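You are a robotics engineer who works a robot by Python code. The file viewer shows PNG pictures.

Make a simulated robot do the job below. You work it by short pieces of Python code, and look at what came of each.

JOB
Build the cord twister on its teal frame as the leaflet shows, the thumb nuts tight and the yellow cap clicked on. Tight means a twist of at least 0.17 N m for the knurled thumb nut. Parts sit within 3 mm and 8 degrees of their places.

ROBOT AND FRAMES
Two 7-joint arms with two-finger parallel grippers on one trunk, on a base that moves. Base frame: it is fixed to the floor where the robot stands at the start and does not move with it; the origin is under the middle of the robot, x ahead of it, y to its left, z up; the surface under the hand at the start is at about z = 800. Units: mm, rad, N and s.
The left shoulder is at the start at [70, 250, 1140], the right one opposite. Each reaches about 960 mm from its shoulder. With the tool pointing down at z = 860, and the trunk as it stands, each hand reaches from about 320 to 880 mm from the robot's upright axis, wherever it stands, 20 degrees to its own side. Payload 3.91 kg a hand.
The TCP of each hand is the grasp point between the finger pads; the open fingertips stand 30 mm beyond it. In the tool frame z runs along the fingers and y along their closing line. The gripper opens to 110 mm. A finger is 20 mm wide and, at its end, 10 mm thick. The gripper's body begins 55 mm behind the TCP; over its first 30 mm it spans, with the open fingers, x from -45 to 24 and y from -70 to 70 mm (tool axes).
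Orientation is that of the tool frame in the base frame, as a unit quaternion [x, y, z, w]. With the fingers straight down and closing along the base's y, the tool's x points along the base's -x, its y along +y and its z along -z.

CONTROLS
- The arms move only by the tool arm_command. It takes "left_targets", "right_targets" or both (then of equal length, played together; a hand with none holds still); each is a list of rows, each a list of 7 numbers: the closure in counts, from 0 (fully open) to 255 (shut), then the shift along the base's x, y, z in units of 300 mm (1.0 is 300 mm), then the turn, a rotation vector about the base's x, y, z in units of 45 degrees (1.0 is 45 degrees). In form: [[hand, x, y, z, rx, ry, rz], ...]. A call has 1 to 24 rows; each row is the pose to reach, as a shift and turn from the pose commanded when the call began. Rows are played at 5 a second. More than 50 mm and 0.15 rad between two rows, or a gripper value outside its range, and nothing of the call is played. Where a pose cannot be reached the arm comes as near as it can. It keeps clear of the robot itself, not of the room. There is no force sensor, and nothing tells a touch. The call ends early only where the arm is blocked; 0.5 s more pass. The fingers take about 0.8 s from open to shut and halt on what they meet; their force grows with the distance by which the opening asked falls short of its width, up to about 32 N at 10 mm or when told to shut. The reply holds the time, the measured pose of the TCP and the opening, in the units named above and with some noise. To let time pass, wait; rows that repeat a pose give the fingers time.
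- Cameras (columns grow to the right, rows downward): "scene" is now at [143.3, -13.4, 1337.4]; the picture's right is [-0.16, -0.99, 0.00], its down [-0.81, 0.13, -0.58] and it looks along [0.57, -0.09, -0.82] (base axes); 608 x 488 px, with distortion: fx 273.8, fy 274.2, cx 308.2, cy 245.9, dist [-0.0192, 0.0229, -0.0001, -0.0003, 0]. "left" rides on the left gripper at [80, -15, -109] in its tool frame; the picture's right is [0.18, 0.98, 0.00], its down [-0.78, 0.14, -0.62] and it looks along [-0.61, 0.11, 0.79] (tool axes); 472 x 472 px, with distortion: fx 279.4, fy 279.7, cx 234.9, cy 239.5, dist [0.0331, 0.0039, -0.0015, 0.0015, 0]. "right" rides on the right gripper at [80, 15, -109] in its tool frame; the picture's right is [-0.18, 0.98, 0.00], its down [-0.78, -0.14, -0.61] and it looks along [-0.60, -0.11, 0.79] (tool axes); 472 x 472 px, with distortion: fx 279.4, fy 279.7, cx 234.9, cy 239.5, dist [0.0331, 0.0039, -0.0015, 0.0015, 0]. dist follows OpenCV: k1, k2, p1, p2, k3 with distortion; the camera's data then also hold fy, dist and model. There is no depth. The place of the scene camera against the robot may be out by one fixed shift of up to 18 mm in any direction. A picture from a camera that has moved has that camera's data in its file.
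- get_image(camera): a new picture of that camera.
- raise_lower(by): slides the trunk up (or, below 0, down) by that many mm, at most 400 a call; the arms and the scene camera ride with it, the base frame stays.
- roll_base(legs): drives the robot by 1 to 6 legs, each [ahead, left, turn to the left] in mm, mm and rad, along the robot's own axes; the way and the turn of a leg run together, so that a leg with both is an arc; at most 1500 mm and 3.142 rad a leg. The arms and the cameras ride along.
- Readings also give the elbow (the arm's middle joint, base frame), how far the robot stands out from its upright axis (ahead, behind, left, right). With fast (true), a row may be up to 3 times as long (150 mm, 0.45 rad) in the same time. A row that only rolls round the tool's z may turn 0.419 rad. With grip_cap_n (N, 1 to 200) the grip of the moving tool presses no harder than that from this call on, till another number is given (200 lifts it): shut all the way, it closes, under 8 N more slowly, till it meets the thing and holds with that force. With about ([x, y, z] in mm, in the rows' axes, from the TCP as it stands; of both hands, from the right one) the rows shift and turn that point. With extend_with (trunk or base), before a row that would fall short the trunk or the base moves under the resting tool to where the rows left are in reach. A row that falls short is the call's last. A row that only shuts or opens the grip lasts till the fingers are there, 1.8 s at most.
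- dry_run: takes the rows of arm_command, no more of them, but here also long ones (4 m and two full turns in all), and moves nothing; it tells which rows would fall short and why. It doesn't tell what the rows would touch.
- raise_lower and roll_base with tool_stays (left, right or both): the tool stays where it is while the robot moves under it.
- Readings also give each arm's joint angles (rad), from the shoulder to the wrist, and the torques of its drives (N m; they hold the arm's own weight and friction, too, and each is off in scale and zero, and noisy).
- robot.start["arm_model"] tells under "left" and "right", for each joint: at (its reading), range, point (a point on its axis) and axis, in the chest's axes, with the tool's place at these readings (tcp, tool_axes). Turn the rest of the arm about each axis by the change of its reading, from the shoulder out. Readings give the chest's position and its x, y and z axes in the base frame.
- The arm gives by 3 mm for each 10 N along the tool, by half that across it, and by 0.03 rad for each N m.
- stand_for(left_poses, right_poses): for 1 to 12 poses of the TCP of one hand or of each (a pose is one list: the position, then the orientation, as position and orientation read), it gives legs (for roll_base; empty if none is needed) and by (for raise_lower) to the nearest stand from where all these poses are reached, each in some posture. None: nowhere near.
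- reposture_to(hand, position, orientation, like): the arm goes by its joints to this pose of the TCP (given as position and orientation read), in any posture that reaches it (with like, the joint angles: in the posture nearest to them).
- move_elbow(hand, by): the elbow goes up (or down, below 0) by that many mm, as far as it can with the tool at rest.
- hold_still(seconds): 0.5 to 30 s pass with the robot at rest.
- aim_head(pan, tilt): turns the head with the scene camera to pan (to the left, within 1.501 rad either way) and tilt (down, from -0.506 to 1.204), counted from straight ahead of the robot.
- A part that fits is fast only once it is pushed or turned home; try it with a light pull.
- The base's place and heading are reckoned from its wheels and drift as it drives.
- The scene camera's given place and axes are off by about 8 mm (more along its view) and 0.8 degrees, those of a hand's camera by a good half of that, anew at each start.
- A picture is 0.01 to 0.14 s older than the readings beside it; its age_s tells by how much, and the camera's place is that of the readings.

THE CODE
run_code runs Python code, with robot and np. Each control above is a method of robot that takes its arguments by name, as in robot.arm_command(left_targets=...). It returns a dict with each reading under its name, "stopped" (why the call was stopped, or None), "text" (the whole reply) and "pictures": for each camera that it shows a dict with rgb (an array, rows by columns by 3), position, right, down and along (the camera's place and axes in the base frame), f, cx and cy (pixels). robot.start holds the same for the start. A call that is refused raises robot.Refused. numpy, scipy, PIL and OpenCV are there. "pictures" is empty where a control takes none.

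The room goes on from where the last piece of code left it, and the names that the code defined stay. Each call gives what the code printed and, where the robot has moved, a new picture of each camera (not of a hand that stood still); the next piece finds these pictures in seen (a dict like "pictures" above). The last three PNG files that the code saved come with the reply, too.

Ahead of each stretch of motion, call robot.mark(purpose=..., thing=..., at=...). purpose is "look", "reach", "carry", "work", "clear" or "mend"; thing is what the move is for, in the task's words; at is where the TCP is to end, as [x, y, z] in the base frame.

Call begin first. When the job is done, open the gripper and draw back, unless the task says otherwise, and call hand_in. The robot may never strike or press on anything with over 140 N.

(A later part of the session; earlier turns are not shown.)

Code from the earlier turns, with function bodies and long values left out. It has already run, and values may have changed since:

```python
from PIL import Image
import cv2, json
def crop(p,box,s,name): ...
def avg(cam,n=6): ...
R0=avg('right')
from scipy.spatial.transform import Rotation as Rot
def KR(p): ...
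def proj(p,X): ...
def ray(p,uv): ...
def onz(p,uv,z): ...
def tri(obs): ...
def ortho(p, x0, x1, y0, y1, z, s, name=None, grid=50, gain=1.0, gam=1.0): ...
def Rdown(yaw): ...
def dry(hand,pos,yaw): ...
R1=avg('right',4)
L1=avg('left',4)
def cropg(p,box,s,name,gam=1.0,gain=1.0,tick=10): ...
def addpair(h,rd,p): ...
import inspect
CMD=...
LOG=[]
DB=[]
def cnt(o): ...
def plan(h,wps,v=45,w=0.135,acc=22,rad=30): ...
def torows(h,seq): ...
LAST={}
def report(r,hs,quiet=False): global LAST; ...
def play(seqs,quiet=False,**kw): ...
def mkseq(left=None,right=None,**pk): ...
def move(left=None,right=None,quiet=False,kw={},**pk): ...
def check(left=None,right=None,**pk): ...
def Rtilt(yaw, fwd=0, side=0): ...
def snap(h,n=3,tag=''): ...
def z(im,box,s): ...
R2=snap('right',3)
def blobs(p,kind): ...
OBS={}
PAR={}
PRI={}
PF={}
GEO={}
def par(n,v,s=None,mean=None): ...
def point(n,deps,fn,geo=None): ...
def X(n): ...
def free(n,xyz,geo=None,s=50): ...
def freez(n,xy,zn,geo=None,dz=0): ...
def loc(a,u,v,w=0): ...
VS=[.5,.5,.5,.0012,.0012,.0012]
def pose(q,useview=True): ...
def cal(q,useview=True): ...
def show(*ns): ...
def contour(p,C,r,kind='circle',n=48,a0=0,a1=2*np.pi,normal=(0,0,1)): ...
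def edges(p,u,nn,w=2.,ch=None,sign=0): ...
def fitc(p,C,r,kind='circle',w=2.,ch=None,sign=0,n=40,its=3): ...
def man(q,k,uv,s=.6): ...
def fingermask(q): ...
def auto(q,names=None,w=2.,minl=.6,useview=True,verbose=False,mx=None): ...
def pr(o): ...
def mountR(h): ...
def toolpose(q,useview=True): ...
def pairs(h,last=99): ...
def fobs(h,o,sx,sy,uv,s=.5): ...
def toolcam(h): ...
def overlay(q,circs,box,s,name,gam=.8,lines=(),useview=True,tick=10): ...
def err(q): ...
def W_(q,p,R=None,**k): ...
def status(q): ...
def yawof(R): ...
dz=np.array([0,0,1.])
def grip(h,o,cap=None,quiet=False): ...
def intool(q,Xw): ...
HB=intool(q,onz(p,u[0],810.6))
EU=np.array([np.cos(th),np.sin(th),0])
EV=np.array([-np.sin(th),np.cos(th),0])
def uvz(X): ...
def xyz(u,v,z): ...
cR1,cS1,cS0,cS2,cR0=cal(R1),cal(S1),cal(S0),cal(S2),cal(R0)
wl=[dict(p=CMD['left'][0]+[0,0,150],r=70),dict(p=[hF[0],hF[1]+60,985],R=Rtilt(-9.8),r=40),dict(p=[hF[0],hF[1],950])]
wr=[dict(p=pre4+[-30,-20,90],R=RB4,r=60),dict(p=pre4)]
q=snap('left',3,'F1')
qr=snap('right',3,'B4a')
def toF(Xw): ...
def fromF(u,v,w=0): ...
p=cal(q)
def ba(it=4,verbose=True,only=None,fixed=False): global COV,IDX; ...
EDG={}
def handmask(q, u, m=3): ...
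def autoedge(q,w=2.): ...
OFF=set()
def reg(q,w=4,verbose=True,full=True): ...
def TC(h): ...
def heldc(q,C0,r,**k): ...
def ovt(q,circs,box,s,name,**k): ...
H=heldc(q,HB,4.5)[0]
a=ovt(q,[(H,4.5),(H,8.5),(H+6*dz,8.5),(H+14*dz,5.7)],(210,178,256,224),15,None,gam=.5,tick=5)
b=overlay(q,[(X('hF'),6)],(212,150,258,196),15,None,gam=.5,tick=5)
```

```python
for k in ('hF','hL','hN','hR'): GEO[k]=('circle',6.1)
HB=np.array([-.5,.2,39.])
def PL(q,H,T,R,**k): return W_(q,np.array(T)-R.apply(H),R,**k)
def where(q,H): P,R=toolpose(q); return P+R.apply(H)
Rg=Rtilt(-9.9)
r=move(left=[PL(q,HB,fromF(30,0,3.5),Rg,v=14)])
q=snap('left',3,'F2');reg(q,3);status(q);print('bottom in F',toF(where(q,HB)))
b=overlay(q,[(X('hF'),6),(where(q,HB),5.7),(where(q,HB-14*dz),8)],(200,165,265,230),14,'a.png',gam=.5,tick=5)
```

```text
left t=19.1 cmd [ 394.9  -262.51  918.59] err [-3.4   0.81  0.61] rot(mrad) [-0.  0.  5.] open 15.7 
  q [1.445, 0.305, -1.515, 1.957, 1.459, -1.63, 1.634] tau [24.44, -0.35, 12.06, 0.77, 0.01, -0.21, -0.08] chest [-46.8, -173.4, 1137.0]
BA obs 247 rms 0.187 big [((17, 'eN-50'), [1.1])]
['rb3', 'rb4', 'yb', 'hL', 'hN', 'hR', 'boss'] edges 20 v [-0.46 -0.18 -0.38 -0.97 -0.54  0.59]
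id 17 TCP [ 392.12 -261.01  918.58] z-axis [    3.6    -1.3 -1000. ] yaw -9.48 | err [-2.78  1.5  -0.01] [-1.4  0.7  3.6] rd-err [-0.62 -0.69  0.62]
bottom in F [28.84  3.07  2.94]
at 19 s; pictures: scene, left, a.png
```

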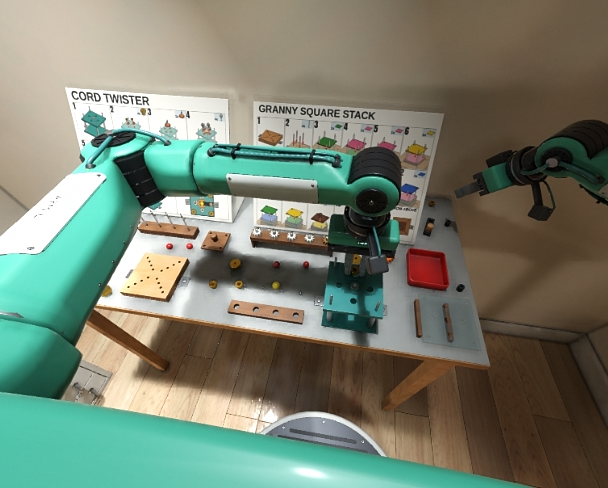

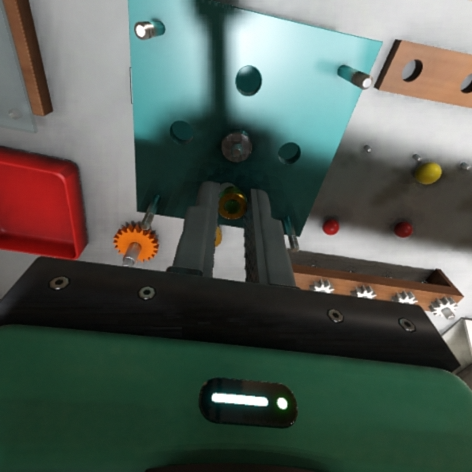

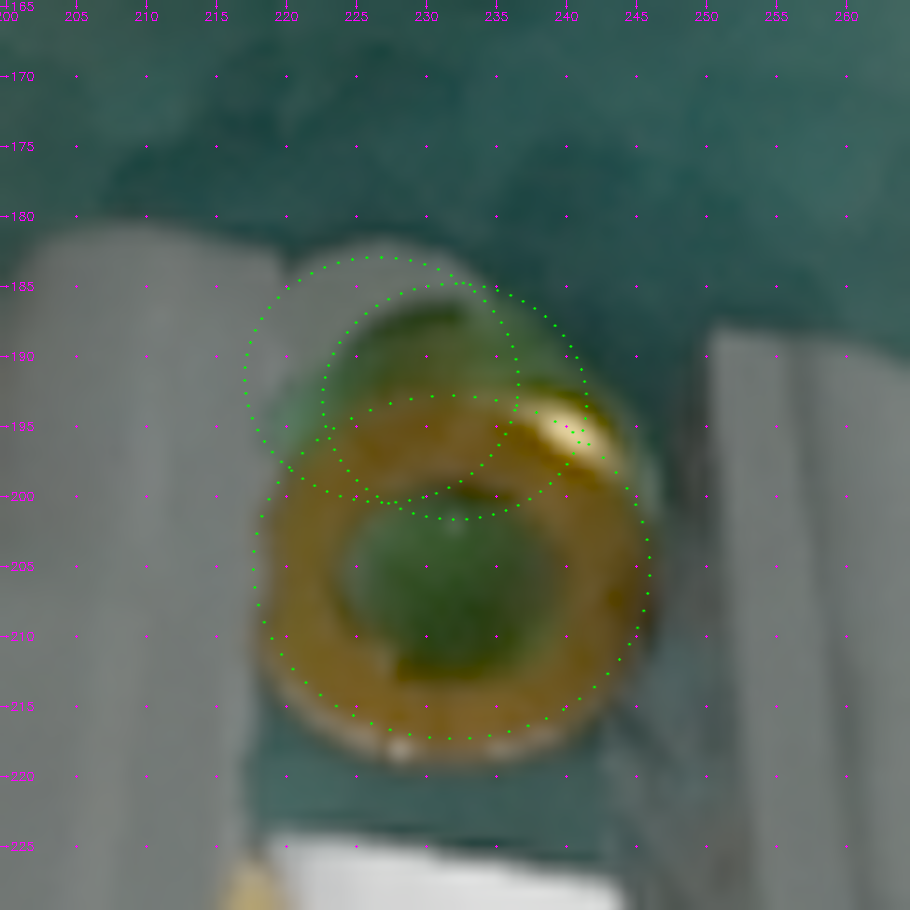

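```python
def lin(h,d,n,dR=None,o=None,ease=True,**kw):
    p0,R0_,o0=CMD[h];o=o0 if o is None else o;rv=np.zeros(3) if dR is None else np.array(dR)
    ts=np.arange(1,n+1)/n
    if ease: ts=1-(1-ts)**1.6
    return play({h:[(p0+np.array(d)*t,Rot.from_rotvec(rv*t)*R0_,o0+(o-o0)*t) for t in ts]},**kw)
d=fromF(30,0,2.2)-where(q,HB);print(d)
r=lin('left',d,3)
q=snap('left',3,'F3');reg(q,3);status(q);print('bottom in F',toF(where(q,HB)))
b=overlay(q,[(X('hF'),6),(where(q,HB),5.7),(where(q,HB-14*dz),8)],(200,165,265,230),14,'a.png',gam=.5,tick=5)
```

```text
[ 0.62 -3.23 -0.74]
left t=19.8 cmd [ 395.52 -265.74  917.85] err [-2.32  0.24  1.45] rot(mrad) [-0.  0.  5.] open 15.7 
  q [1.447, 0.297, -1.515, 1.943, 1.461, -1.632, 1.628] tau [25.23, -0.45, 12.04, 0.69, -0.13, -0.18, -0.05] chest [-46.8, -173.6, 1137.0]
BA obs 271 rms 0.193 big [((17, 'eN-50'), [1.1]), ((18, 'eN-20'), [-0.8]), ((18, 'eN-7'), [-0.8])]
['rb3', 'rb4', 'yb', 'hL', 'hN', 'hR', 'boss'] edges 17 v [ 0.22  0.02 -0.31 -0.63  0.57 -0.11]
id 18 TCP [ 394.04 -264.75  918.59] z-axis [    2.8    -0.  -1000. ] yaw -9.54 | err [-1.48  0.99  0.74] [-0.1  1.5  2.6] rd-err [-0.84 -0.75  0.71]
bottom in F [31.2  -0.17  3.01]
at 20 s; pictures: scene, left, a.png
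```

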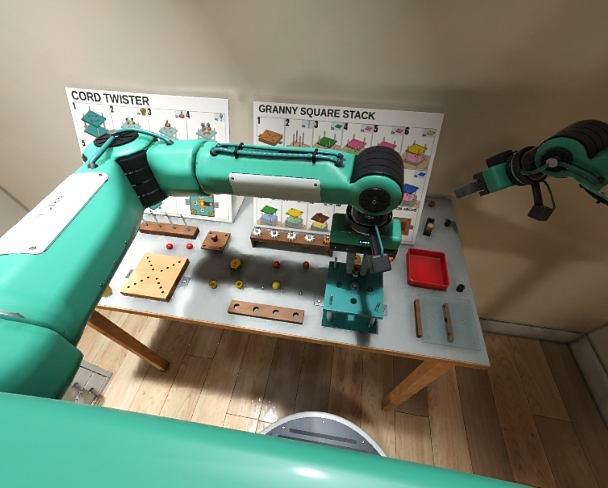

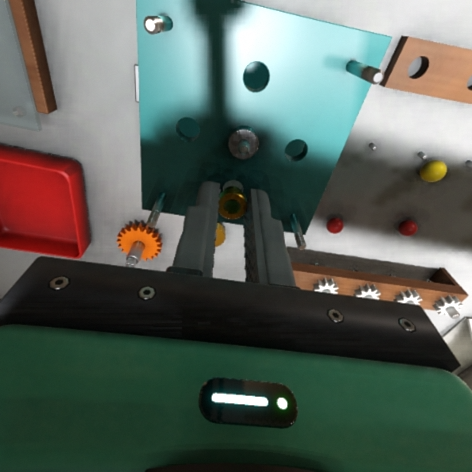

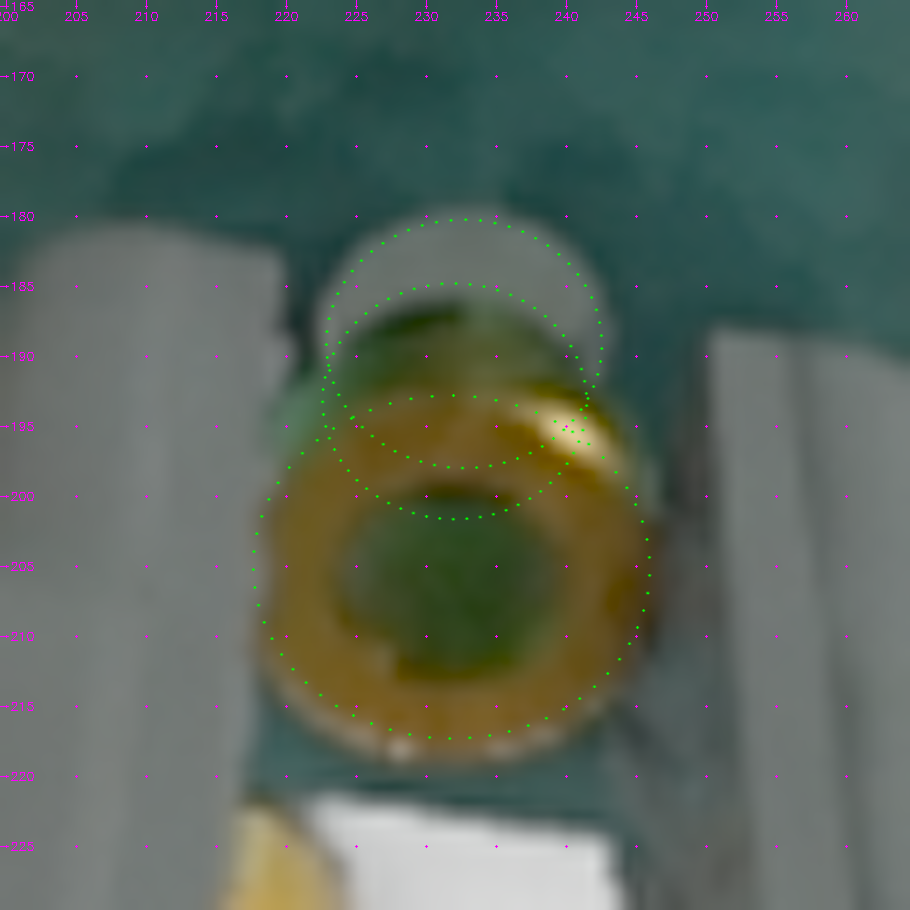

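```python
AM=robot.start['arm_model']
def fk(h,qj,rd):
    m=AM[h];R=np.eye(3);t=np.zeros(3);ax=[];pt=[]
    for j in range(7):
        a=np.array(m['axis'][j]);c=np.array(m['point'][j]);Rj=Rot.from_rotvec(a/np.linalg.norm(a)*(qj[j]-m['at'][j])).as_matrix()
        ax.append(R@a);pt.append(R@c+t)
        t=t+R@(c-Rj@c);R=R@Rj
    C=np.array(rd['chest axes']);cp=np.array(rd['chest position'])
    P=cp+C@(R@np.array(m['tcp'])+t);RT=C@R@np.array(m['tool_axes'])
    ax=np.array(ax)@C.T;pt=np.array(pt)@C.T+cp
    J=np.c_[np.cross(ax,P-pt),ax].T
    return P,Rot.from_matrix(RT),J
print(LAST['chest axes'])
for rd,cm in LOG:
    P,R,J=fk('left',rd['left_joint angles'],rd)
    print(rd['time'],'fk-cmd',P-cm['left'][0],((R*cm['left'][1].inv()).as_rotvec()*1e3).round(1),' rd-cmd',np.array(rd['left_position'])-cm['left'][0],((Rot.from_quat(rd['left_orientation'])*cm['left'][1].inv()).as_rotvec()*1e3).round(1),'| R',np.array(rd['right_position'])-cm['right'][0])
print(J[:3].round(0))
```

```text
[[0.9877, -0.1561, -0.0041], [0.1561, 0.9877, 0.0013], [0.0038, -0.0019, 1.0]]
6.0 fk-cmd [-157.71  180.95    6.16] [  3.7   7.9 314.3]  rd-cmd [-1.7  0.6 -0.8] [ 0.4  5.6 -1.9] | R [-0.2  0.6  0. ]
8.2 fk-cmd [-173.13  147.76    9.01] [ -3.5   0.  313.4]  rd-cmd [-2.3 -1.   1.5] [-4.2 -1.6 -3.7] | R [ 0.   0.6 -0.1]
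10.1 fk-cmd [-172.77  152.25   10.49] [  0.8   3.8 309.7]  rd-cmd [-1.26  0.91  3.42] [-1.9  3.7 -4.6] | R [0.  0.6 0. ]
11.2 fk-cmd [-171.09  150.68    7.28] [  1.2   6.6 315.6]  rd-cmd [-0.66  0.73  0.82] [-2.2  5.2  1. ] | R [-0.1  0.6 -0.1]
12.1 fk-cmd [-172.12  150.49    7.44] [  1.3   8.9 317.1]  rd-cmd [-1.33  1.13  0.94] [-2.2  5.2  1. ] | R [0.  0.7 0. ]
12.6 fk-cmd [-172.22  150.05    7.04] [  1.6   1.  317.1]  rd-cmd [-1.63  0.73  0.84] [ 1.3 -1.1  3.2] | R [-0.1  0.6  0. ]
17.4 fk-cmd [  4.37 136.32   6.13] [ -4.7   3.9 309. ]  rd-cmd [-1.41 -1.46  1.4 ] [ 0.5  6.  -5.2] | R [-1.73 -1.46  0.13]
19.1 fk-cmd [  1.56 138.83   5.32] [ -4.8   2.  315. ]  rd-cmd [-3.4   0.81  0.61] [-0.4  0.4  4.9] | R [-2.13  0.34  1.43]
19.8 fk-cmd [  4.26 139.67   6.56] [ -2.2   2.6 314.9]  rd-cmd [-2.32  0.24  1.45] [-0.4  0.4  4.9] | R [-2.13  0.14  1.33]
[[ 211.  204.  116. -352. -189.   17.    0.]
 [  34.  442. -143.  -70.  -17. -189.   -0.]
 [ 383.  -32.  371.   37.   -3.    0.    0.]]
at 20 s; pictures: none, as the robot has not moved
```

```python
def fk(h,qj,rd):
    m=AM[h];R=np.eye(3);t=np.zeros(3);ax=[];pt=[]
    for j in range(7):
        a=np.array(m['axis'][j]);c=np.array(m['point'][j]);Rj=Rot.from_rotvec(a/np.linalg.norm(a)*(qj[j]-m['at'][j])).as_matrix()
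        ax.append(R@a);pt.append(R@c+t)
        t=t+R@(c-Rj@c);R=R@Rj
    C=np.array(rd['chest axes']).T;cp=np.array(rd['chest position'])
    P=cp+C@(R@np.array(m['tcp'])+t);RT=C@R@np.array(m['tool_axes']).T
    ax=np.array(ax)@C.T;pt=np.array(pt)@C.T+cp
    J=np.c_[np.cross(ax,P-pt),ax].T
    return P,Rot.from_matrix(RT),J
r=robot.hold_still(seconds=1);report(r,['left'])
for rd,cm in LOG:
    P,R,J=fk('left',rd['left_joint angles'],rd)
    print(rd['time'],'fk-cmd',P-cm['left'][0],((R*cm['left'][1].inv()).as_rotvec()*1e3).round(1),' rd-cmd',np.array(rd['left_position'])-cm['left'][0],((Rot.from_quat(rd['left_orientation'])*cm['left'][1].inv()).as_rotvec()*1e3).round(1))
q=snap('left',3,'F3');reg(q,3);status(q);print('bottom in F',toF(where(q,HB)))
```

```text
left t=20.8 cmd [ 395.52 -265.74  917.85] err [-2.22  0.34  1.45] rot(mrad) [-0.  0.  5.] open 15.7 
  q [1.447, 0.297, -1.515, 1.943, 1.459, -1.632, 1.63] tau [24.73, 0.08, 12.04, 0.87, -0.01, -0.17, -0.06] chest [-46.8, -173.6, 1137.0]
6.0 fk-cmd [-7.47  1.86  1.55] [0.5 2.3 0.8]  rd-cmd [-1.7  0.6 -0.8] [ 0.4  5.6 -1.9]
8.2 fk-cmd [-6.65  0.02  4.82] [-6.4 -4.7 -0.1]  rd-cmd [-2.3 -1.   1.5] [-4.2 -1.6 -3.7]
10.1 fk-cmd [-5.16  2.07  6.25] [-1.6 -1.7 -3.8]  rd-cmd [-1.26  0.91  3.42] [-1.9  3.7 -4.6]
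11.2 fk-cmd [-4.29  0.6   3.05] [-0.7  1.   2.1]  rd-cmd [-0.66  0.73  0.82] [-2.2  5.2  1. ]
12.1 fk-cmd [-5.32  0.9   3.21] [-0.2  3.2  3.6]  rd-cmd [-1.33  1.13  0.94] [-2.2  5.2  1. ]
12.6 fk-cmd [-5.54  0.5   2.91] [-1.1 -4.6  3.5]  rd-cmd [-1.63  0.73  0.84] [ 1.3 -1.1  3.2]
17.4 fk-cmd [-4.61 -2.27  2.58] [-1.9 -0.4 -4.7]  rd-cmd [-1.41 -1.46  1.4 ] [ 0.5  6.  -5.2]
19.1 fk-cmd [-6.29  0.58  1.75] [-2.4 -2.2  1.5]  rd-cmd [-3.4   0.81  0.61] [-0.4  0.4  4.9]
19.8 fk-cmd [-4.41  0.57  2.95] [ 0.5 -2.   1.4]  rd-cmd [-2.32  0.24  1.45] [-0.4  0.4  4.9]
20.8 fk-cmd [-4.04  0.47  2.95] [-0.  -3.9  3.5]  rd-cmd [-2.22  0.34  1.45] [-0.4  0.4  4.9]
BA obs 294 rms 0.199 big [((17, 'eN-50'), [1.0]), ((18, 'eN-20'), [-0.8]), ((18, 'eN-7'), [-0.8]), ((19, 'eN-20'), [-0.8]), ((19, 'eN-7'), [-0.8])]
['rb3', 'rb4', 'yb', 'hL', 'hN', 'hR', 'boss'] edges 16 v [ 0.02  0.13 -0.21 -0.59  0.45 -0.26]
id 19 TCP [ 394.22 -264.87  918.6 ] z-axis [    3.     -0.6 -1000. ] yaw -9.52 | err [-1.3   0.87  0.75] [-0.7  1.3  2.9] rd-err [-0.92 -0.53  0.7 ]
bottom in F [31.35 -0.27  3.08]
at 21 s; pictures: scene
```

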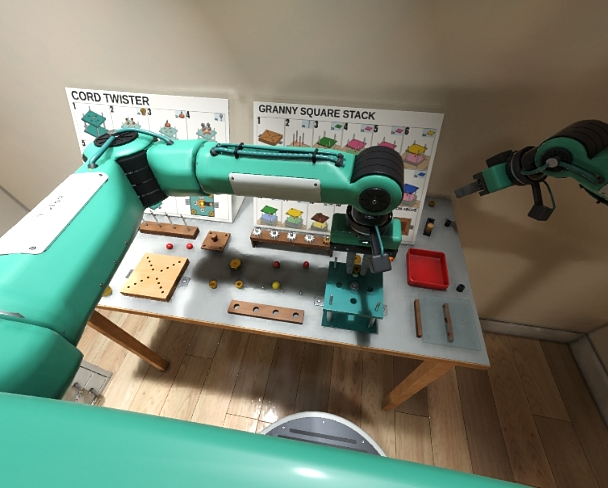

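```python
d=fromF(30.2,0,0.8)-where(q,HB);print(d)
r=lin('left',d,3,ease=False)
q=snap('left',2,'F4');reg(q,3,full=False);status(q);print('bottom in F',toF(where(q,HB)))
b=overlay(q,[(X('hF'),6),(where(q,HB),5.7),(where(q,HB-14*dz),8)],(200,165,265,230),10,'a.png',gam=.5,tick=5)
```

```text
[-1.09  0.46 -2.28]
left t=21.8 cmd [ 394.43 -265.28  915.58] err [-2.13  1.28  1.02] rot(mrad) [-0.  0.  5.] open 15.7 
  q [1.443, 0.297, -1.518, 1.946, 1.456, -1.63, 1.634] tau [24.23, -0.5, 11.93, 0.86, -0.13, -0.1, -0.07] chest [-46.8, -173.6, 1137.0]
['rb3', 'rb4', 'yb', 'hL', 'hN', 'hR', 'boss'] edges 18 v [-0.07 -0.02  0.97 -0.83 -0.26  0.62]
id 20 TCP [ 392.68 -264.84  916.5 ] z-axis [    4.5    -1.7 -1000. ] yaw -9.5 | err [-1.74  0.44  0.92] [-1.8 -0.1  3.3] rd-err [-0.38  0.84  0.1 ]
bottom in F [29.9  -0.53  0.98]
at 22 s; pictures: scene, a.png
```

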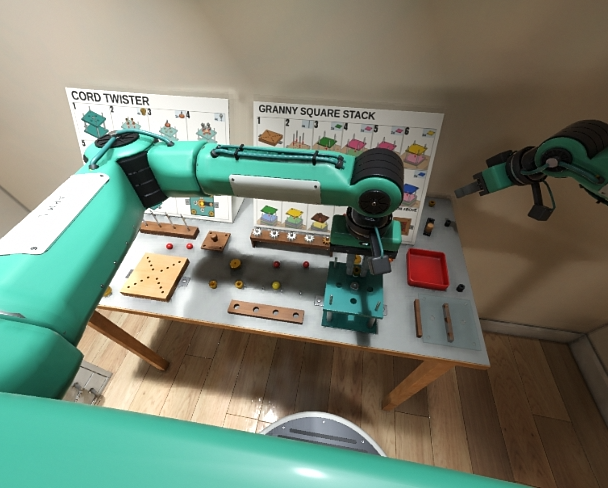

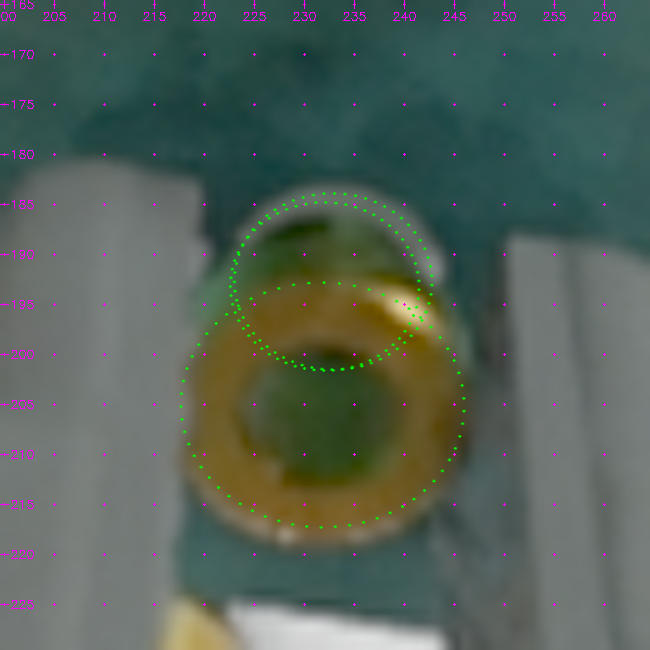

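```python
d=fromF(29.8,-0.1,-7.5)-where(q,HB);print(d)
r=lin('left',d,6,ease=False)
q=snap('left',2,'F5');reg(q,3,full=False);status(q);print('bottom in F',toF(where(q,HB)),heldc(q,np.array([-.6,.2,24.9]),4.5))
b=overlay(q,[(X('hF'),6),(where(q,HB),5.7),(where(q,HB-14*dz),8)],(200,165,265,230),10,'a.png',gam=.5,tick=5)
```

```text
[-0.03  0.44 -8.48]
left t=23.2 cmd [ 394.4  -264.83  907.1 ] err [-3.1  -0.37  6.8 ] rot(mrad) [-2.  3.  5.] open 15.8 
  q [1.436, 0.297, -1.52, 1.943, 1.449, -1.625, 1.63] tau [18.41, 0.06, 6.24, -0.49, -0.78, 0.17, -0.07] chest [-49.1, -172.2, 1137.5]
['rb3', 'rb4', 'yb', 'hL', 'hN', 'hR', 'boss'] edges 20 v [-0.46  0.21  0.52 -0.05 -0.14 -0.32]
id 21 TCP [ 391.74 -265.02  913.38] z-axis [    3.1    -3.3 -1000. ] yaw -9.58 | err [-2.66 -0.19  6.28] [-3.4  1.3  1.9] rd-err [-0.44 -0.18  0.52]
bottom in F [28.96 -0.94 -2.14] (array([-1.12,  0.14, 24.9 ]), array([-0.26,  0.77,  0.47]), np.float64(0.9))
at 23 s; pictures: scene, a.png
```

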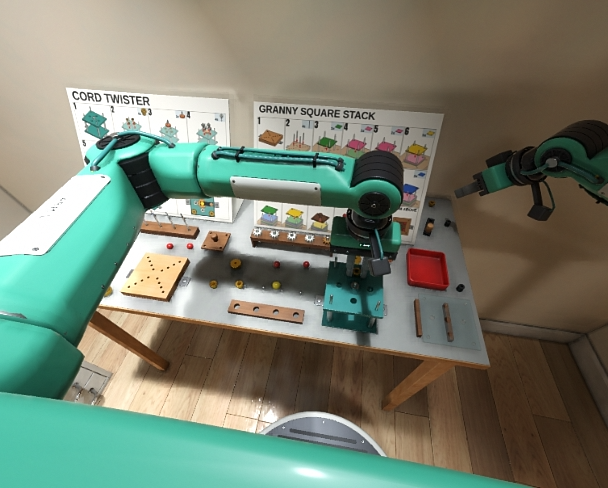

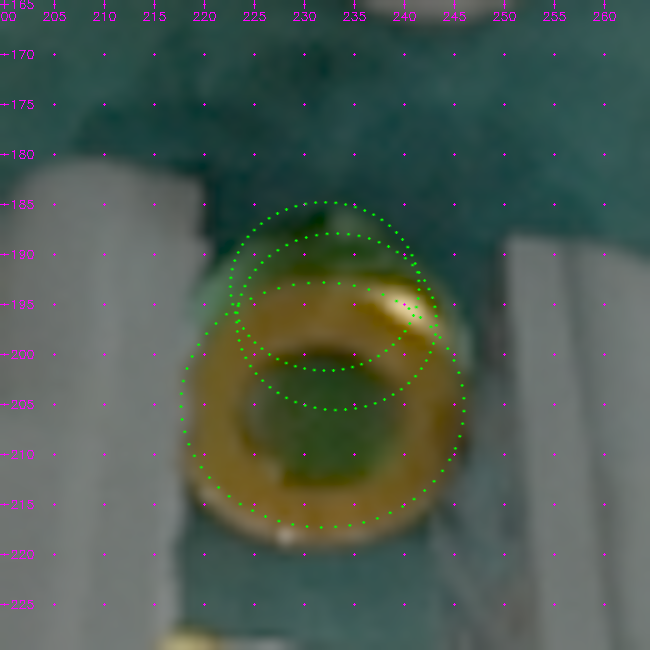

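```python
q5=q
qr=snap('right',4,'B4a');p=cal(qr)
T=tri([(p,(231,141.5)),(cal(R1),(210.7,261))]);print(T)
C=onz(p,(231.2,141.3),810)
a=overlay(qr,[(C,8.2),(C,4.3),(C-6*dz,8.2),(C-14*dz,5.7)],(212,118,250,156),20,None,gam=.6,tick=5)
b=cropg(qr,(212,118,250,156),20,None,gam=.6,tick=5)
Image.fromarray(np.hstack([a,b])).save('a.png')
Image.fromarray(np.hstack([cropg(DB[i],(212,175,252,225),12,None,gam=.45,tick=5) for i in (19,20,21)])).save('b.png')
print(uvz(onz(p,(157,139),796.4)),uvz(onz(p,(268,160.5),796.4)))
```

```text
(array([ 669.69, -523.15,  813.1 ]), [[0.4, -1.0], [-0.1, 0.4]])
[ 787.42 -459.95  796.4 ] [ 788.53 -336.81  796.4 ]
at 23 s; pictures: a.png, b.png
```

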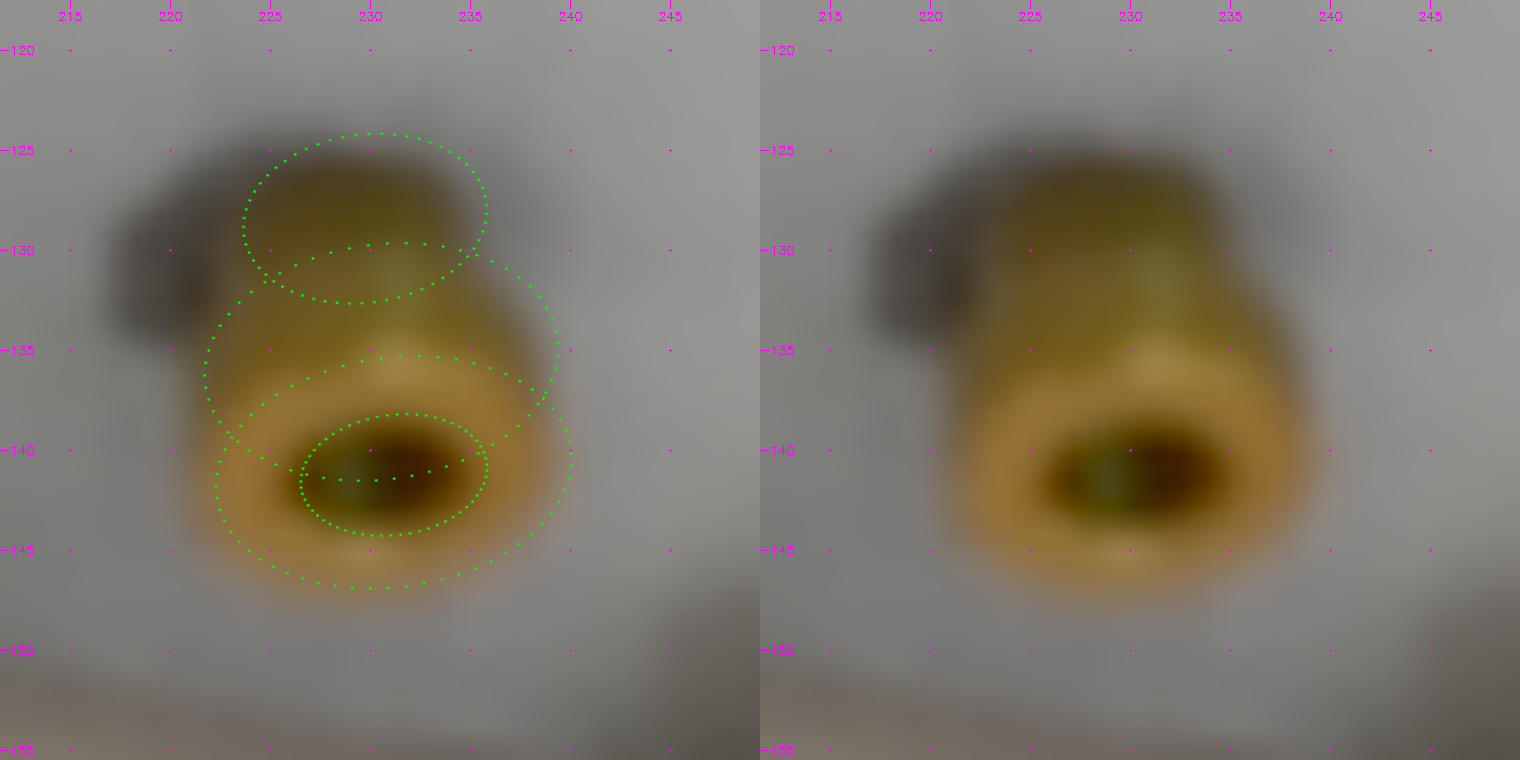

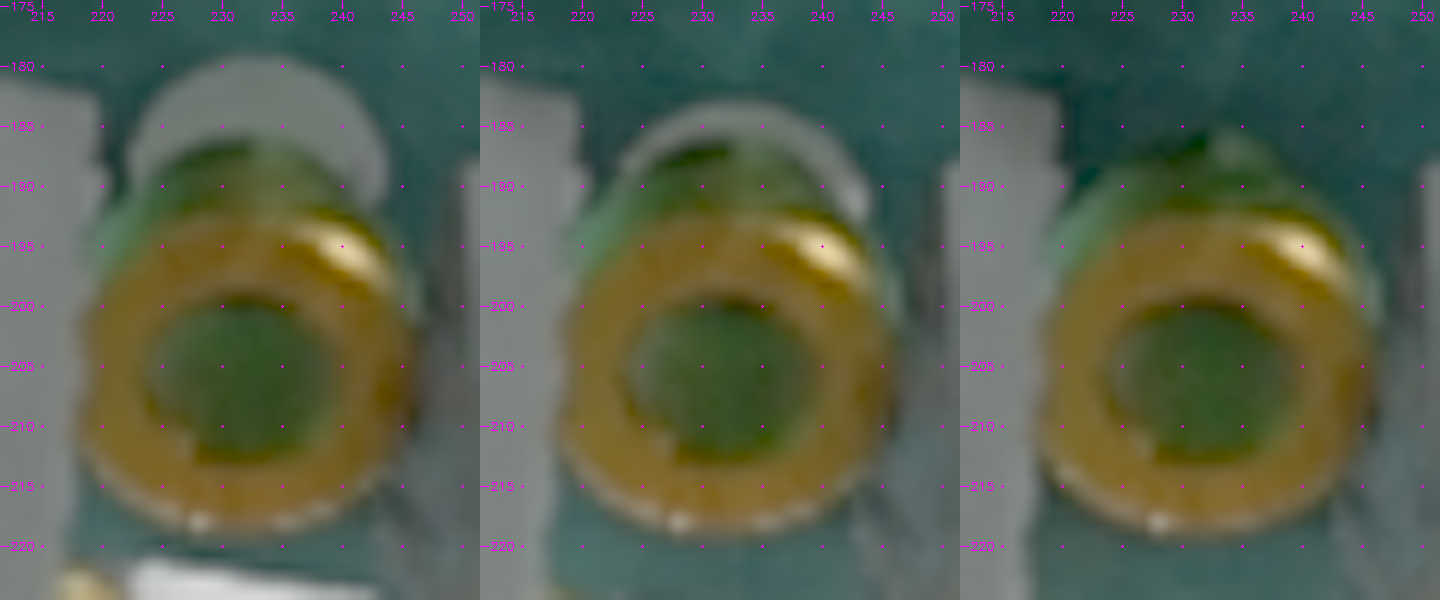

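```python
HB=np.array([-.8,.2,37.2])
print(toF(where(q5,HB)))
robot.mark(purpose='work',thing='bushing',at=[393,-264,907])
r=lin('left',[0,0,4.2],2,quiet=True,ease=False)
r=lin('left',0.5*EU+0.8*EV,2,ease=False)
q=snap('left',2,'F6');reg(q,3,full=False);status(q);print('bottom in F',toF(where(q,HB)),heldc(q,np.array([-.6,.2,24.9]),4.5))
b=overlay(q,[(X('hF'),6.3),(where(q,HB),5.7),(where(q,HB-12.3*dz),8.3)],(200,165,265,230),10,'a.png',gam=.5,tick=5)
```

```text
[29.25 -0.94 -0.34]
left t=24.6 cmd [ 395.03 -264.13  911.3 ] err [-1.73  1.03  2.  ] rot(mrad) [-1. -2.  3.] open 15.7 
  q [1.436, 0.3, -1.52, 1.946, 1.447, -1.627, 1.63] tau [24.19, 0.09, 11.93, 1.41, -0.1, -0.2, -0.03] chest [-47.5, -172.7, 1136.8]
['rb3', 'rb4', 'yb', 'hL', 'hN', 'hR', 'boss'] edges 15 v [ 0.12  0.68  0.19  0.03  0.09 -1.16]
id 23 TCP [ 393.18 -264.    912.5 ] z-axis [    3.8    -0.9 -1000. ] yaw -9.51 | err [-1.85  0.13  1.2 ] [-1.   0.6  3. ] rd-err [0.12 0.9  0.8 ]
bottom in F [30.5   0.41 -1.23] (array([-1.2 ,  0.14, 24.9 ]), array([-0.29,  0.88,  0.42]), np.float64(0.9))
at 25 s; pictures: scene, a.png
```

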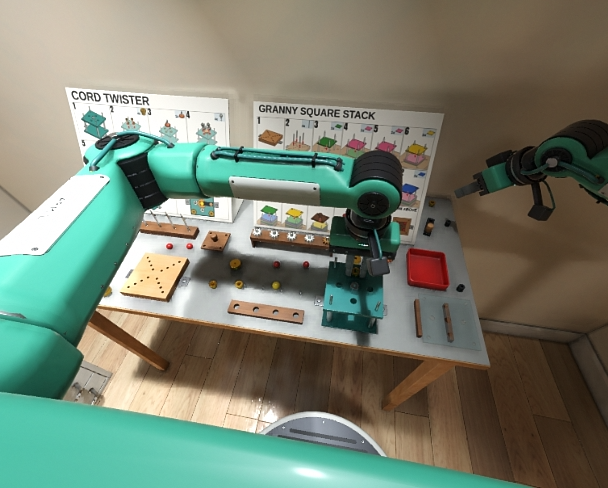

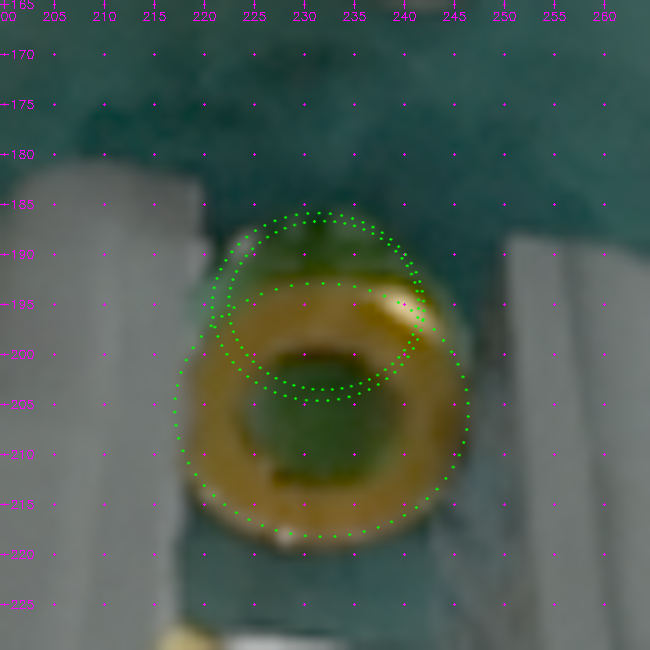

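```python
r=lin('left',[0,0,-6.2],4,ease=False)
q=snap('left',2,'F7');reg(q,3,full=False);status(q);print('bottom in F',toF(where(q,HB)),heldc(q,np.array([-.6,.2,24.9]),4.5))
b=overlay(q,[(X('hF'),6.3),(where(q,HB),5.7),(where(q,HB-12.3*dz),8.3)],(200,165,265,230),10,'a.png',gam=.5,tick=5)
```

```text
left t=25.6 cmd [ 395.03 -264.13  905.1 ] err [-1.63 -0.47  3.  ] rot(mrad) [-0.  0.  3.] open 15.7 
  q [1.429, 0.3, -1.527, 1.943, 1.438, -1.62, 1.627] tau [23.02, -0.53, 10.56, 1.4, -0.1, -0.28, 0.01] chest [-47.9, -172.8, 1136.9]
['rb3', 'rb4', 'yb', 'hL', 'hN', 'hR', 'boss'] edges 15 v [-0.27  0.51 -0.27 -0.5   0.45  0.71]
id 24 TCP [ 394.03 -264.01  907.34] z-axis [    2.6    -1.6 -1000. ] yaw -9.55 | err [-1.    0.12  2.24] [-1.7  1.8  2.3] rd-err [-0.63 -0.59  0.76]
bottom in F [31.31  0.51 -6.38] (array([-1.23,  0.12, 24.9 ]), array([-0.33,  0.93,  0.23]), np.float64(0.6))
at 26 s; pictures: scene, left, a.png
```

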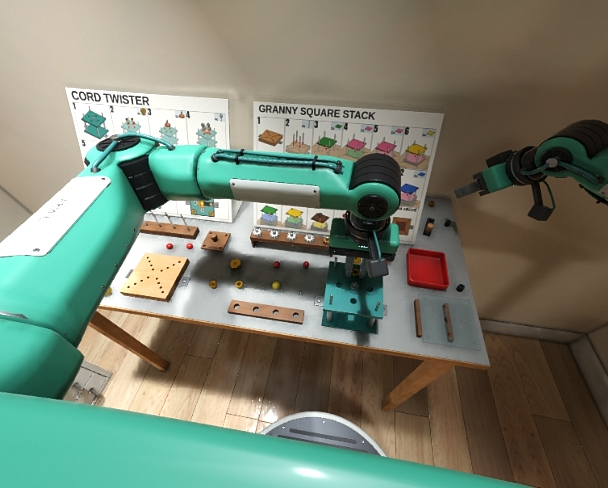

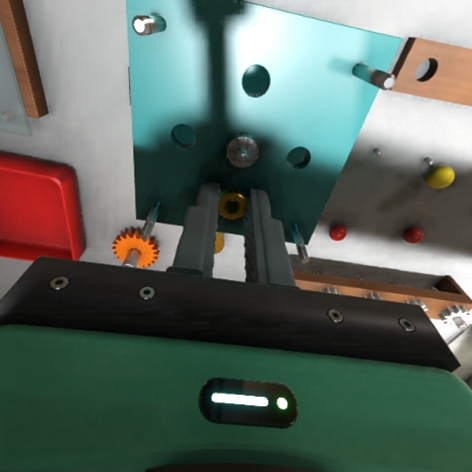

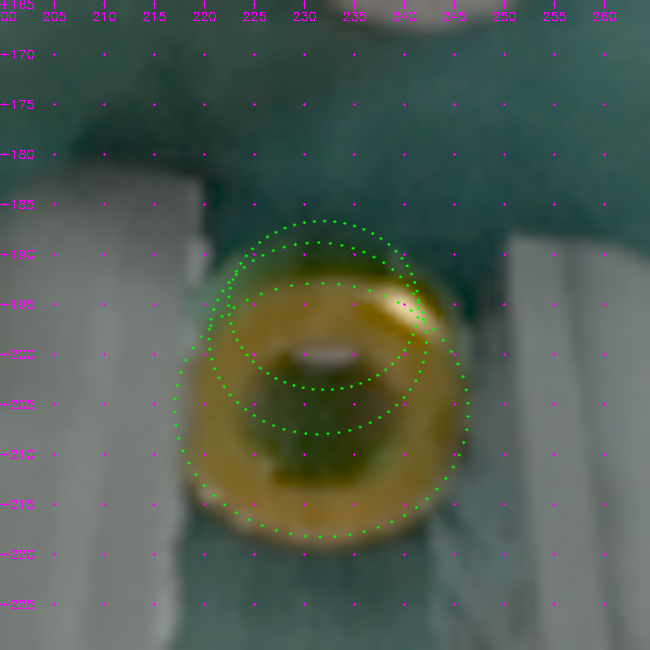

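```python
r=lin('left',[0,0,-4],3,ease=False)
q=snap('left',2,'F8');reg(q,3,full=False);status(q);print('bottom in F',toF(where(q,HB)),heldc(q,np.array([-.6,.2,24.9]),4.5))
b=overlay(q,[(X('hF'),6.3),(where(q,HB),5.7),(where(q,HB-12.3*dz),8.3)],(200,165,265,230),10,'a.png',gam=.5,tick=5)
```

```text
left t=26.4 cmd [ 395.03 -264.13  901.1 ] err [-1.63 -0.47  7.  ] rot(mrad) [-0.  0.  3.] open 15.7 
  q [1.428, 0.3, -1.527, 1.939, 1.438, -1.621, 1.623] tau [17.87, -0.4, 5.77, 0.2, -0.37, 0.08, -0.05] chest [-48.9, -173.2, 1138.1]
['rb3', 'rb4', 'yb', 'hL', 'hN', 'hR', 'boss'] edges 13 v [-0.36  0.57 -0.31 -0.48  1.04  0.27]
id 25 TCP [ 394.01 -264.03  907.38] z-axis [    2.1    -1.2 -1000. ] yaw -9.53 | err [-1.02  0.09  6.27] [-1.3  2.2  2.7] rd-err [-0.61 -0.57  0.72]
bottom in F [31.27  0.49 -6.35] (array([-1.21,  0.16, 24.9 ]), array([-0.25,  0.91,  0.22]), np.float64(0.65))
at 26 s; pictures: scene, a.png
```

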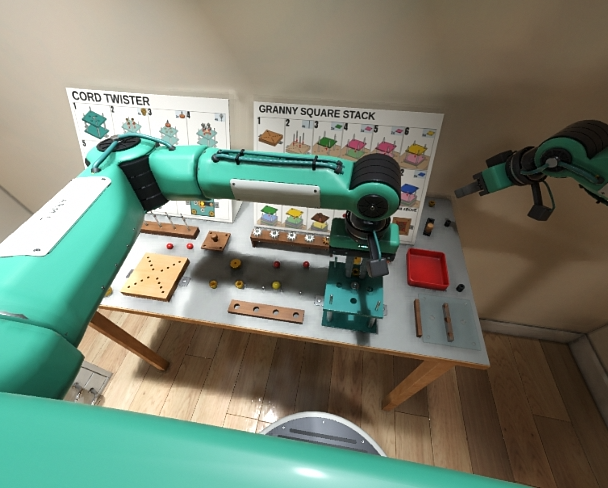

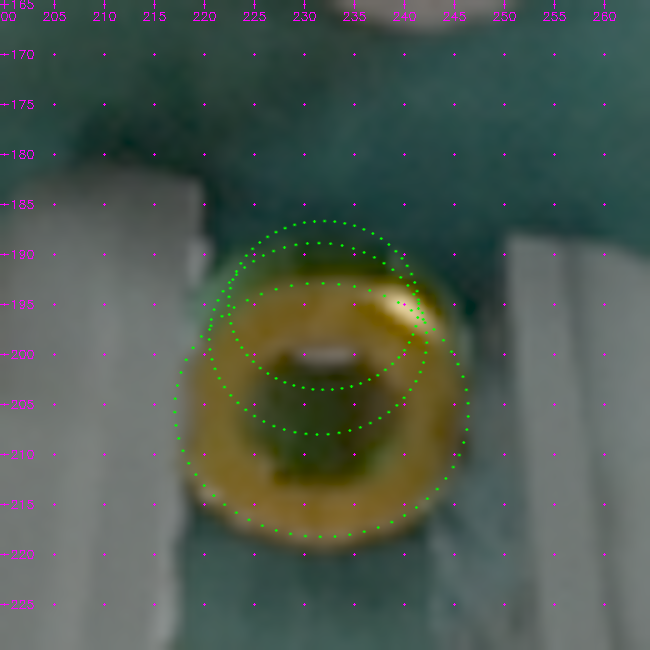

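```python
robot.mark(purpose='clear',thing='bushing',at=[394,-264,950])
r=lin('left',[0,0,5],1,quiet=True)
r=grip('left',28)
q=snap('left',3,'F9');OFF|={'hF'};reg(q,3,full=False);status(q)
p=cal(q);C=fromF(30,0,5)
for rr,k in ((4.5,{}),(8.3,dict(ch=[1,0,-1],sign=-1))):
    u,x,inl=fitc(p,C,rr,w=3,**k);print(x,inl,[toF(onz(p,u,PAR['F'][2]+z)).tolist() for z in (4,5,6)])
b=overlay(q,[(C,4.5),(C,8.3),(C-5*dz,8.3)],(200,165,265,230),12,'a.png',gam=.5,tick=5)
print('B2',onz(cal(L1),(270.5,58.3),811),'B3',onz(cal(L1),(224.3,56),811),'pin',[uvz(onz(cal(L1),a,803)) for a in ((215.5,56),(182.5,47.5),(148.5,39),(113,29.5))])
```

```text
left t=27.6 cmd [ 395.03 -264.13  906.1 ] err [-1.63 -0.47  3.1 ] rot(mrad) [-0.  0.  3.] open 27.5 
  q [1.431, 0.3, -1.536, 1.939, 1.438, -1.611, 1.625] tau [23.66, 0.01, 10.92, 1.63, 0.05, -0.13, -0.02] chest [-48.3, -174.4, 1140.3]
['rb3', 'rb4', 'yb', 'hL', 'hN', 'hR', 'boss'] edges 17 v [-0.02  0.57  0.23 -0.55 -1.52  0.32]
id 26 TCP [ 394.7  -263.87  907.23] z-axis [    1.8    -0.3 -1000. ] yaw -9.51 | err [-0.33  0.26  1.13] [-0.4  2.5  3.1] rd-err [-1.3  -0.73  1.97]
[ 0.13  0.58 -0.1 ] 0.5 [[30.937755827845667, 0.2329324519225624, 4.0], [30.35422364928505, 0.13893319568287676, 5.0], [29.77069147072449, 0.04493393944320179, 6.0]]
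[0.31 0.84 0.27] 0.8 [[31.088356872118027, 0.3642034298386694, 4.0], [30.503733589684145, 0.26925311596765056, 5.0], [29.91911030725027, 0.17430280209657667, 6.0]]
B2 [415.28  46.46 811.  ] B3 [414.15 -13.02 811.  ] pin [array([413.3 ,  46.25, 803.  ]), array([412.9 ,   3.31, 803.  ]), array([412.98, -39.37, 803.  ]), array([412.68, -82.25, 803.  ])]
at 28 s; pictures: scene, left, a.png
```

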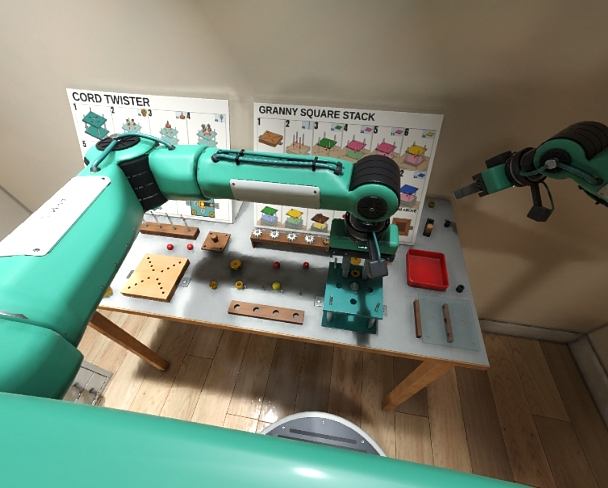

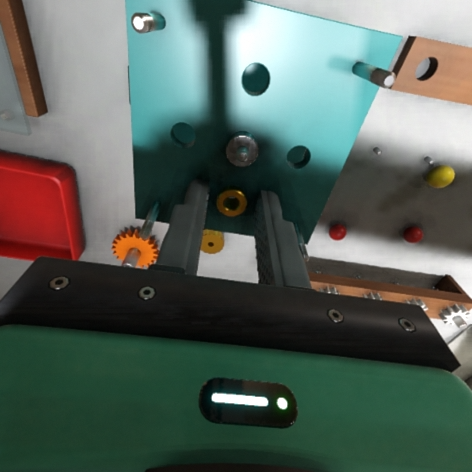

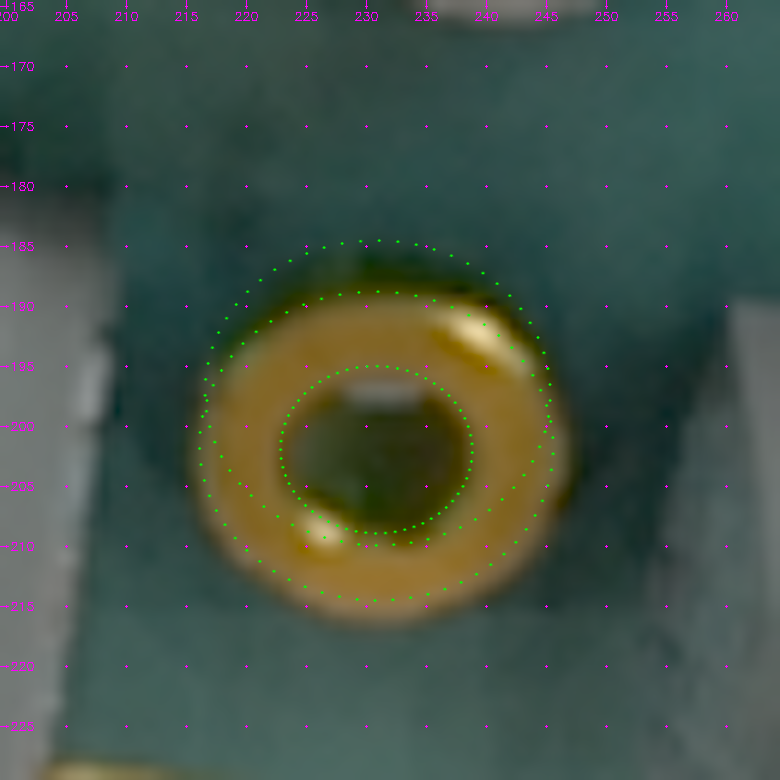

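```python
free('bF',fromF(30.4,.25,5),('circle',8.45),s=[1,1,.5]);OFF|={'bF'}
B2=np.array([415.3,46.3,811.])
robot.mark(purpose='reach',thing='bushing',at=[415,46,836])
e=np.array([-1.8,0.3,1.0])
r=move(left=[dict(p=CMD['left'][0]+[0,0,62],r=25),dict(p=[B2[0],B2[1]-70,950],o=32,r=80),dict(p=B2-e+[0,0,60],R=Rtilt(-9.9),r=20),dict(p=B2-e+[0,0,45],v=15)])
q=snap('left',3,'B2a');reg(q,4);status(q)
def locb(q,C,show_=True):
    p=cal(q);u,x,inl=fitc(p,C,8.45,w=5,ch=[1,0,-1],sign=-1);C=onz(p,u,C[2]);u,x2,inl2=fitc(p,C,4.45,w=2);C2=onz(p,u,C[2]);print('flange',C,x,inl,'bore',C2,x2,inl2)
    if show_: overlay(q,[(C2,4.45),(C2,8.45),(C2-5*dz,8.45),(C2-13*dz,5.7)],(int(u[0])-40,int(u[1])-40,int(u[0])+40,int(u[1])+30),10,'a.png',gam=.6,tick=5)
    return C2
B2=locb(q,B2)
```

```text
left t=31.1 cmd [417.1  46.  855. ] err [-3.4 -0.2  1.3] rot(mrad) [ 1.  6. -5.] open 32.0 
  q [1.26, 1.152, -1.511, 2.251, 1.333, -1.477, 1.087] tau [16.36, 2.94, 10.55, 2.23, -0.08, -0.26, -0.01] chest [-48.2, -172.6, 1141.7]
BA obs 446 rms 0.23 big [((25, 'eN-50'), [1.0]), ((26, 'eN-50'), [0.8]), ((26, 'eN-20'), [-0.8]), ((26, 'eN-7'), [-0.8]), ((26, 'eR-20'), [1.2])]
['w110', 'w111', 'w112', 'w113', 'w1-10', 'w1-11', 'w1-12', 'w1-13', 'w-1-10', 'w-1-11', 'w-1-12', 'w-1-13'] edges 0 v [ 0.62 -0.04  0.57  0.79  0.21 -0.33]
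id 27 TCP [414.65  46.64 856.09] z-axis [   -6.      0.6 -1000. ] yaw -10.16 | err [-2.45  0.64  1.09] [ 0.6  6.  -4.5] rd-err [-0.95 -0.84  0.21]
flange [415.56  46.41 811.  ] [0.18 0.38 0.25] 0.75 bore [415.5   46.48 811.  ] [ 0.1  -0.08 -0.23] 0.9
at 31 s; pictures: scene, left, a.png
```

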